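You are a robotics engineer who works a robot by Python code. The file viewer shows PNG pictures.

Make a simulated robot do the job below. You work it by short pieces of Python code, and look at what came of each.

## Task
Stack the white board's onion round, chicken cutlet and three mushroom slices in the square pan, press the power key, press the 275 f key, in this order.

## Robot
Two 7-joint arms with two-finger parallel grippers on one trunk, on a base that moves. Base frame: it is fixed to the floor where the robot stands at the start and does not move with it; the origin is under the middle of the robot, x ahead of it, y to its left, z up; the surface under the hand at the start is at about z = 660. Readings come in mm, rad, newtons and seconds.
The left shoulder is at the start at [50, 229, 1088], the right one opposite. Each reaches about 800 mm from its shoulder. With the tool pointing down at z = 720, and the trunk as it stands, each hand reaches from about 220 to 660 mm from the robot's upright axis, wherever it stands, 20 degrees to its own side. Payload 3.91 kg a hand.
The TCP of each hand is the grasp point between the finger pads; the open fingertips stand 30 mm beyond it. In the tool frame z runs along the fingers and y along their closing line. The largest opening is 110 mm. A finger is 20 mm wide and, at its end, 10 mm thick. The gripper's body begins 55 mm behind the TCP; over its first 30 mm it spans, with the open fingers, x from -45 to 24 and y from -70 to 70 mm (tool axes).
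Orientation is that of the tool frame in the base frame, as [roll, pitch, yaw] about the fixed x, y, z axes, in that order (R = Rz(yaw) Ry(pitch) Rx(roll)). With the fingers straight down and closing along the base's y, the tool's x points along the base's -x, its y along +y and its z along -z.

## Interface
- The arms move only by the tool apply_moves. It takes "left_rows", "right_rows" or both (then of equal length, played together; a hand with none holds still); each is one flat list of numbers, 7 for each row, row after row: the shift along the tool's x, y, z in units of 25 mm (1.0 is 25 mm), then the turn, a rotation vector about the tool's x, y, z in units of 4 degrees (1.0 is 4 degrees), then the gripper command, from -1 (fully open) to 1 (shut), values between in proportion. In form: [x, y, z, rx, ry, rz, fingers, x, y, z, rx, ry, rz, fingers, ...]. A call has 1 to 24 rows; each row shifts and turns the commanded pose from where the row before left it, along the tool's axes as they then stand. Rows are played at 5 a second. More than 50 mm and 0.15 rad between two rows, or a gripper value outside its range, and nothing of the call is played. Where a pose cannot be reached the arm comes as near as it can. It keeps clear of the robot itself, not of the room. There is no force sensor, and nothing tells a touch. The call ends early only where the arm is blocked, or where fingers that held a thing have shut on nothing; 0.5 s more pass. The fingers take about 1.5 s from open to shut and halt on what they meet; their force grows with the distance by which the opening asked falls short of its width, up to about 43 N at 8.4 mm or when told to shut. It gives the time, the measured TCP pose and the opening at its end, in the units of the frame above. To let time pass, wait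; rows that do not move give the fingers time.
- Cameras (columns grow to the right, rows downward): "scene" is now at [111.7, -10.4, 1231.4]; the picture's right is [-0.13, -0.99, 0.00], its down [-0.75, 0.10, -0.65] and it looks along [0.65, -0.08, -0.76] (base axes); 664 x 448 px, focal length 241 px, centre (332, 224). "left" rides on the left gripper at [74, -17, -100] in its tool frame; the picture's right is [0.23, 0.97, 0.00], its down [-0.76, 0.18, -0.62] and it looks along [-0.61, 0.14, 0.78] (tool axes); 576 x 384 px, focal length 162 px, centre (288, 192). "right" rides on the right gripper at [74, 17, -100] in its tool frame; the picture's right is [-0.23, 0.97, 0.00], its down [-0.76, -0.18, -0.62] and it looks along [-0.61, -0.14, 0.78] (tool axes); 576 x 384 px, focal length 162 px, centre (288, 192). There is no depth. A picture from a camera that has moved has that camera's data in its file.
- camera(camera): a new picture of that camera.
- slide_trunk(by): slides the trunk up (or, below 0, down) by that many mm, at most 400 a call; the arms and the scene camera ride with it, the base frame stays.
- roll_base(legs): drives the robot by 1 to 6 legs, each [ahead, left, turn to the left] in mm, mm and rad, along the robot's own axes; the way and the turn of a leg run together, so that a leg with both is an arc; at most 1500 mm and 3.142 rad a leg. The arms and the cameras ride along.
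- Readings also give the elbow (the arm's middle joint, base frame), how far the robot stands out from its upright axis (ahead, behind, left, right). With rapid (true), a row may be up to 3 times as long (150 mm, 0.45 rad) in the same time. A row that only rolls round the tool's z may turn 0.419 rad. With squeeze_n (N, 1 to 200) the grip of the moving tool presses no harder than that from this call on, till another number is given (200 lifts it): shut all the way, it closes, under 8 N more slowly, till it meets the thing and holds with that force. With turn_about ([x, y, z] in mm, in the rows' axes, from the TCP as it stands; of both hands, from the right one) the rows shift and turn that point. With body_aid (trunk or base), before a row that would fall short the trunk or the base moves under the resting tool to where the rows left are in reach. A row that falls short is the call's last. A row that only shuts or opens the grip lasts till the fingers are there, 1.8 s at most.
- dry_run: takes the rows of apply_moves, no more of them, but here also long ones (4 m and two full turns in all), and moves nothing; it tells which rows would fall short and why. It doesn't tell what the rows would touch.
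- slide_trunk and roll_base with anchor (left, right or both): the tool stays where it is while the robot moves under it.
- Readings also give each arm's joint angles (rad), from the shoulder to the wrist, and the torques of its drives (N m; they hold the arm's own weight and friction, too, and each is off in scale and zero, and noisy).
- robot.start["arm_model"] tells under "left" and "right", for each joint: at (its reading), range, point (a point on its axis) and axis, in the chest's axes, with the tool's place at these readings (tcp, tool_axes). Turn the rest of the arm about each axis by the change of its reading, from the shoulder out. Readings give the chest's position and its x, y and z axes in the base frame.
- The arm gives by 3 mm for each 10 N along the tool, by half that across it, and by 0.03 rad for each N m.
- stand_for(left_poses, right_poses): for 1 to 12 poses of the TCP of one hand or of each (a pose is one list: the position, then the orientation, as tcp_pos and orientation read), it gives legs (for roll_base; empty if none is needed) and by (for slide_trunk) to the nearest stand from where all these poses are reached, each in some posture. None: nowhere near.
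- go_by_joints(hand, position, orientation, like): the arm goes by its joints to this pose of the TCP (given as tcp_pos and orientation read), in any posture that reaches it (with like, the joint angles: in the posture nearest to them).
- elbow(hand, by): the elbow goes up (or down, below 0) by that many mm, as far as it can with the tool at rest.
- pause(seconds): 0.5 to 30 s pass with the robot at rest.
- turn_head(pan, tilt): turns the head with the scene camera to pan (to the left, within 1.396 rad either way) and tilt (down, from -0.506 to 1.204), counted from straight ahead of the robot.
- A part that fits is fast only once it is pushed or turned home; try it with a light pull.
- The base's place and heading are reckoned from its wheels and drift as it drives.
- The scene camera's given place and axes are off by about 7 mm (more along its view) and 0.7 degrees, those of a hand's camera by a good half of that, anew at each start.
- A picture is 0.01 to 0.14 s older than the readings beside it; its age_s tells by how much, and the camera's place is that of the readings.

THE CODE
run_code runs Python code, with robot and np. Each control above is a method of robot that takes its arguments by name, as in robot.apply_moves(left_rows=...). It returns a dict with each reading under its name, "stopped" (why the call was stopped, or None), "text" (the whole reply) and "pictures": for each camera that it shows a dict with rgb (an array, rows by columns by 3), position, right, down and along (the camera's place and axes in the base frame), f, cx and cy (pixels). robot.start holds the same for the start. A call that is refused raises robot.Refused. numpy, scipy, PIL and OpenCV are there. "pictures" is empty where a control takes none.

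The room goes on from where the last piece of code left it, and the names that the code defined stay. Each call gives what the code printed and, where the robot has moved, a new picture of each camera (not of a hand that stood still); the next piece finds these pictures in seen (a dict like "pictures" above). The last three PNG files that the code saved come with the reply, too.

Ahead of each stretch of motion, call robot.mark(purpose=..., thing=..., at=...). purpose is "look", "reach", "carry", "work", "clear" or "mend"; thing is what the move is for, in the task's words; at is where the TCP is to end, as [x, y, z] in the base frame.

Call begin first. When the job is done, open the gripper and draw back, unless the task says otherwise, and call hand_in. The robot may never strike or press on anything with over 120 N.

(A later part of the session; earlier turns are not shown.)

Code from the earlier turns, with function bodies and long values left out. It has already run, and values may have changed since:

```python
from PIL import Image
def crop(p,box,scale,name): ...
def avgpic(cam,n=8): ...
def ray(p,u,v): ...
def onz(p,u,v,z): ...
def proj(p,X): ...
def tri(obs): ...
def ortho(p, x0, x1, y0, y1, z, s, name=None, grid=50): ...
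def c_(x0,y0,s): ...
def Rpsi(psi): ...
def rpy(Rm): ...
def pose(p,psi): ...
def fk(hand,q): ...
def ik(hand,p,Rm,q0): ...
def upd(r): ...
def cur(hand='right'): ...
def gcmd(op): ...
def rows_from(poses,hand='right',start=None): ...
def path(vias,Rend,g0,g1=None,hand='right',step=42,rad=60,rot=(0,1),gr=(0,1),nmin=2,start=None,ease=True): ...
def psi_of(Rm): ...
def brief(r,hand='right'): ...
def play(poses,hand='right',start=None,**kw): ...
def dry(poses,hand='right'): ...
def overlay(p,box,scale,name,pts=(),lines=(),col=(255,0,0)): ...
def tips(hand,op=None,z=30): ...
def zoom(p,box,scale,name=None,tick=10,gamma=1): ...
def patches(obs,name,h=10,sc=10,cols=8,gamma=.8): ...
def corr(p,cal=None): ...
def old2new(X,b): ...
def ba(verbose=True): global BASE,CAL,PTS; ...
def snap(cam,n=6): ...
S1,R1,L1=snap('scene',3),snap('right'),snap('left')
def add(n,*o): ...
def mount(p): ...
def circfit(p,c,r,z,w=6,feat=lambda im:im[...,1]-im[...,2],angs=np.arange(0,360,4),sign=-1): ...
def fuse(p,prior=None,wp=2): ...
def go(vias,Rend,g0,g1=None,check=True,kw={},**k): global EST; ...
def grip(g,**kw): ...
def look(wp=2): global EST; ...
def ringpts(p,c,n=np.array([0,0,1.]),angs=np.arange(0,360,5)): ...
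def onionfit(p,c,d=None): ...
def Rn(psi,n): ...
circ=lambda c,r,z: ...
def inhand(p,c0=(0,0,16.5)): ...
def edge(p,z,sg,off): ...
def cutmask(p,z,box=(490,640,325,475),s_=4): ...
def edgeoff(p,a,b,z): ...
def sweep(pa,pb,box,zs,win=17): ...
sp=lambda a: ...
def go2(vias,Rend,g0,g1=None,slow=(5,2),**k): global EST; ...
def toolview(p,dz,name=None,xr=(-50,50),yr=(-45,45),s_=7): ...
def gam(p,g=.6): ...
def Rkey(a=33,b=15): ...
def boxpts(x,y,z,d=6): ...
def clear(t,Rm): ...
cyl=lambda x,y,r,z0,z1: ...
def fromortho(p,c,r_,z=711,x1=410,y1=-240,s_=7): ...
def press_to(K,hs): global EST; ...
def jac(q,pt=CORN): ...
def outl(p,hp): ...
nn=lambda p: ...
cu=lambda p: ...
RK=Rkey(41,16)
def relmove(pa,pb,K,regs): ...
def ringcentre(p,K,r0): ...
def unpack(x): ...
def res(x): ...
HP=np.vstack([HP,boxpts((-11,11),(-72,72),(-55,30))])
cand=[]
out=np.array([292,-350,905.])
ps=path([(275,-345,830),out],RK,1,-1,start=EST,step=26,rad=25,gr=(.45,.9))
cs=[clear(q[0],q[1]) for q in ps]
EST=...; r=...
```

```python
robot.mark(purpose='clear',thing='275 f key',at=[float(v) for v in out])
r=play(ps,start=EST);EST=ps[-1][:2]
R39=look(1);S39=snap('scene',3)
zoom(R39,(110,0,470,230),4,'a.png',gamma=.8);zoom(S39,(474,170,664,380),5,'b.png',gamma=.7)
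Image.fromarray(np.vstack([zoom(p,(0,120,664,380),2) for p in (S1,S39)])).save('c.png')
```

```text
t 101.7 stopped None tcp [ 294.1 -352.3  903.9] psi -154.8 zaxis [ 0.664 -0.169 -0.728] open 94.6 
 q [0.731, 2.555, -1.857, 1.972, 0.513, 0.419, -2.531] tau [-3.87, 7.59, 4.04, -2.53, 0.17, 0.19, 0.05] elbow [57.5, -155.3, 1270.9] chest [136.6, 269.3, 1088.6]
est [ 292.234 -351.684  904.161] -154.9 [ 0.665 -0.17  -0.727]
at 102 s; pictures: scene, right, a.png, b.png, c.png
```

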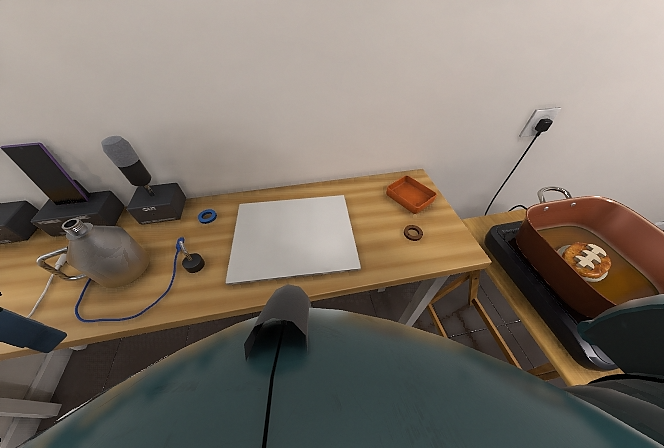

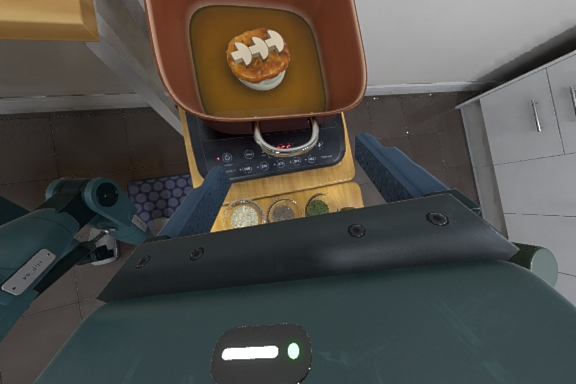

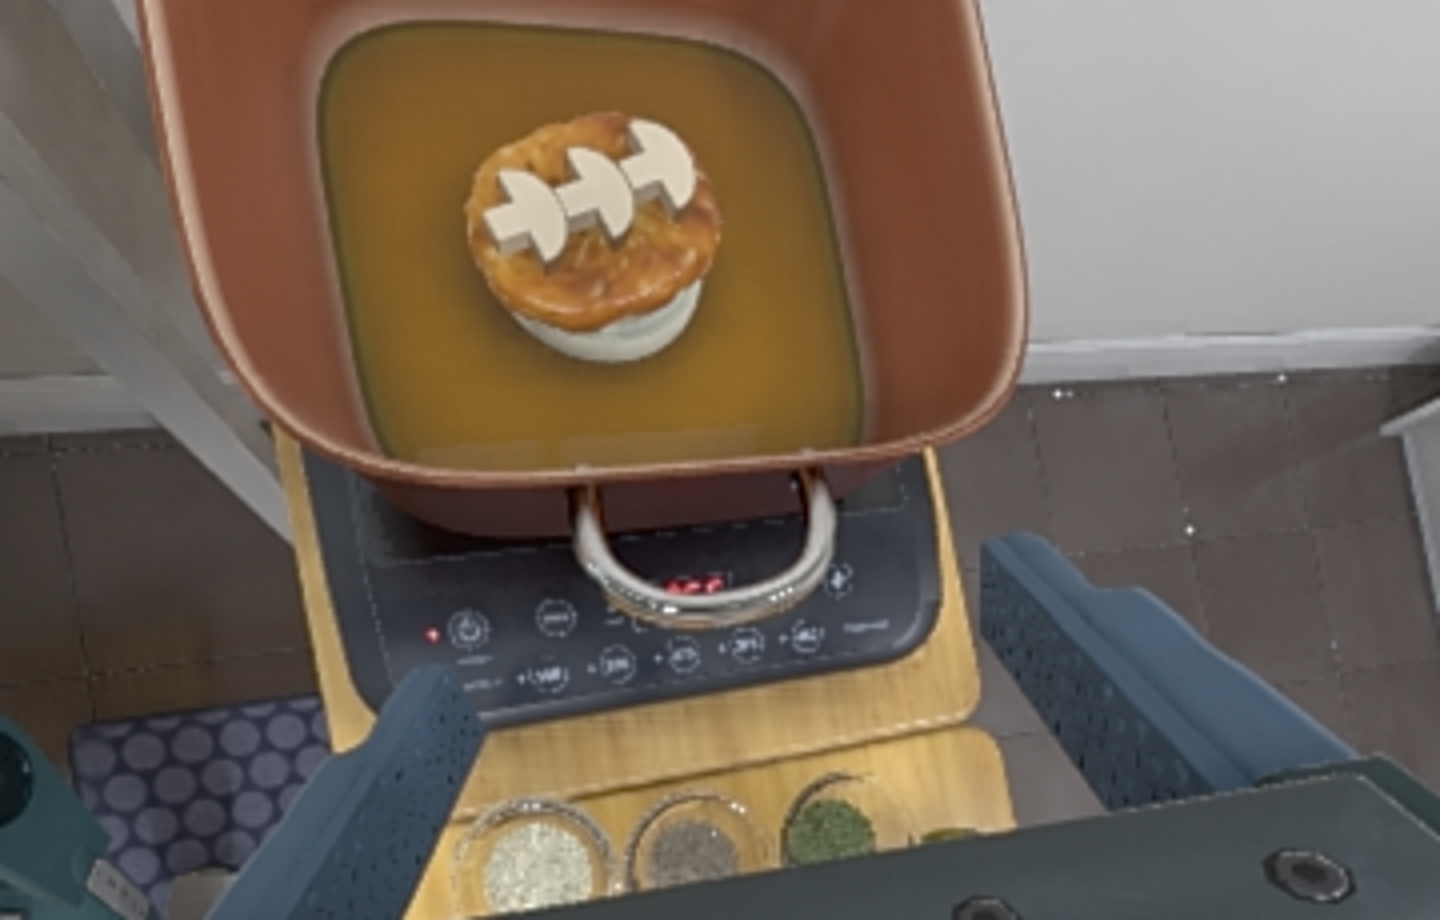

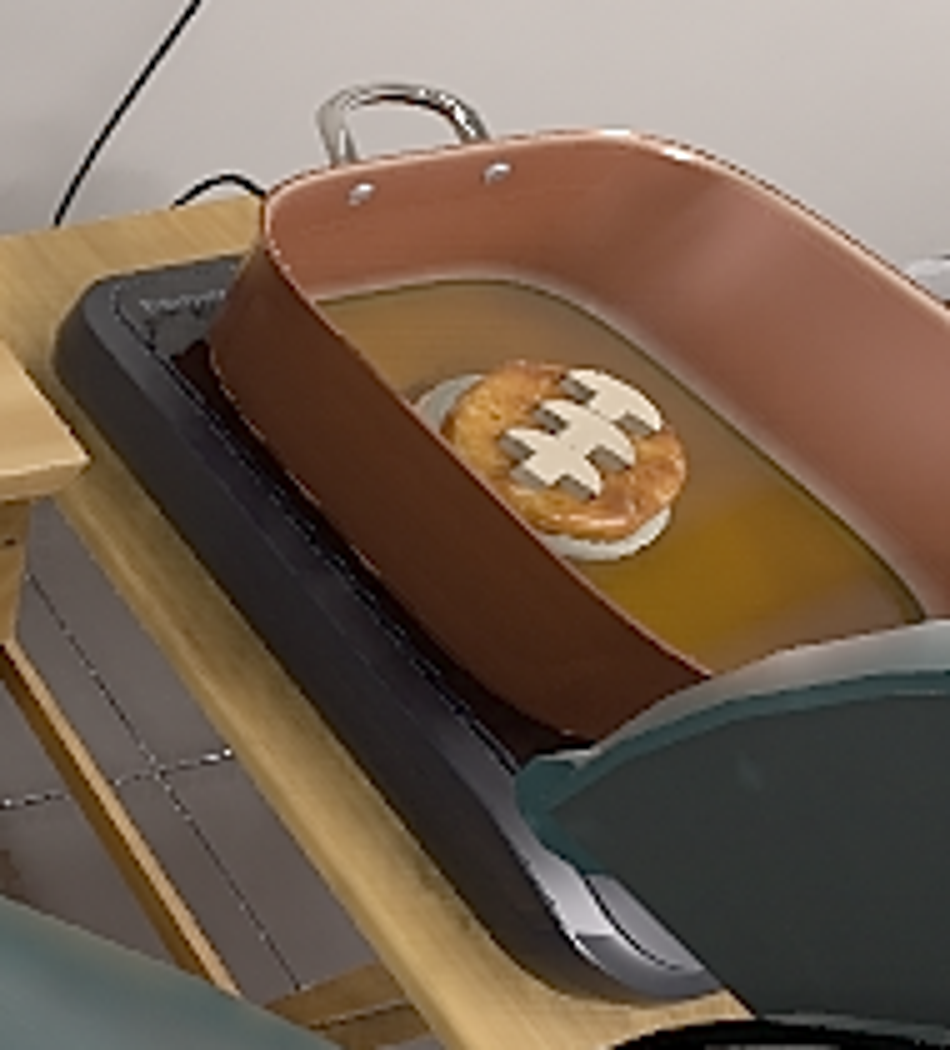

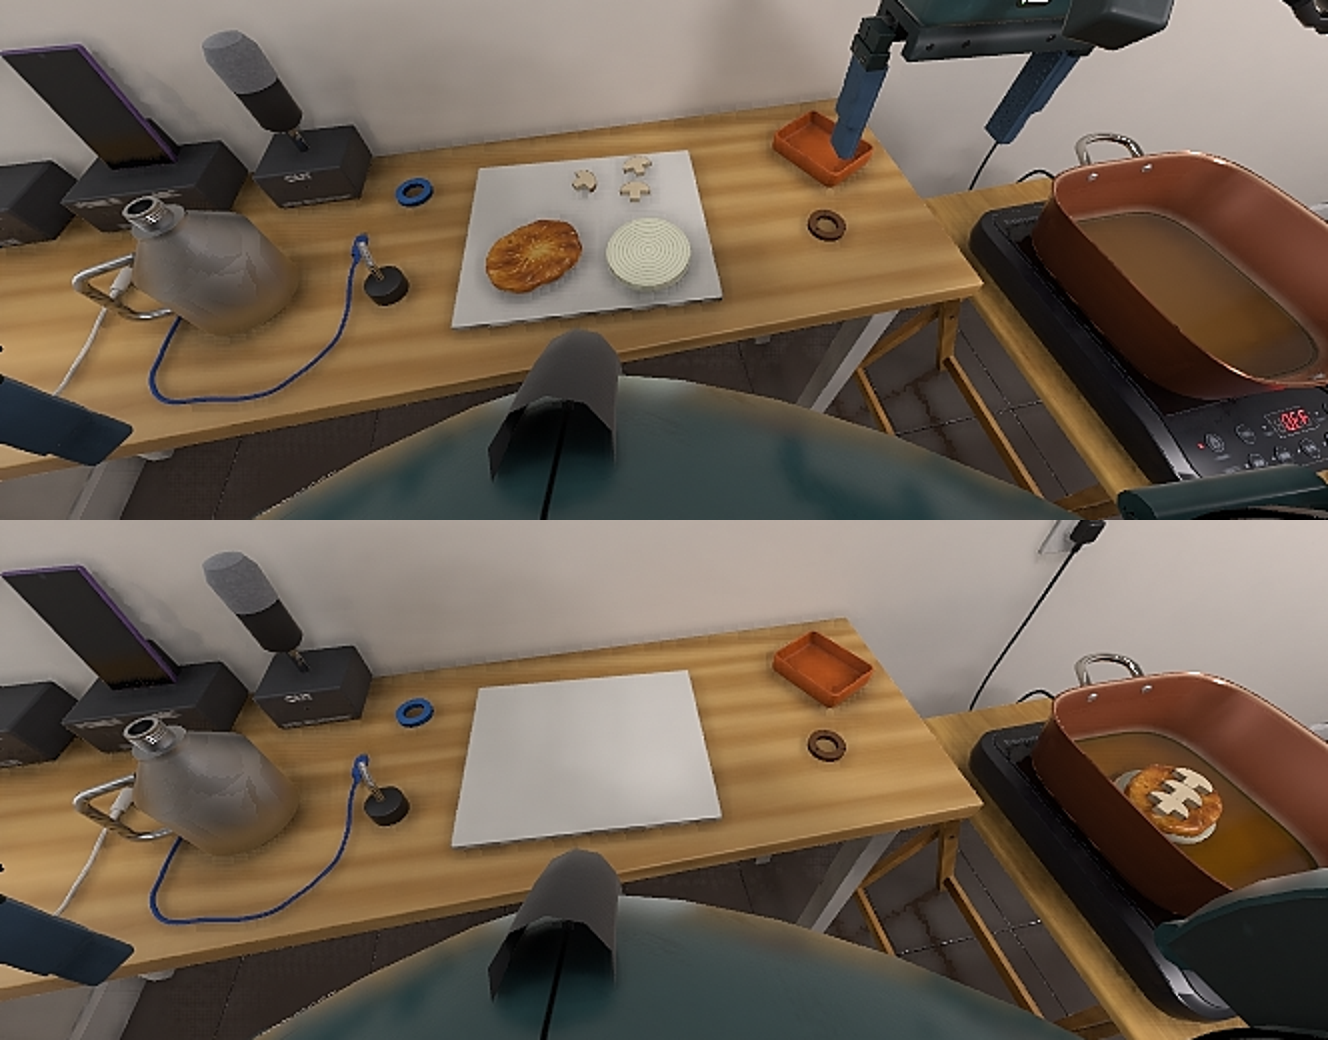

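Request:
hand_in()

```text
Handed in.
```

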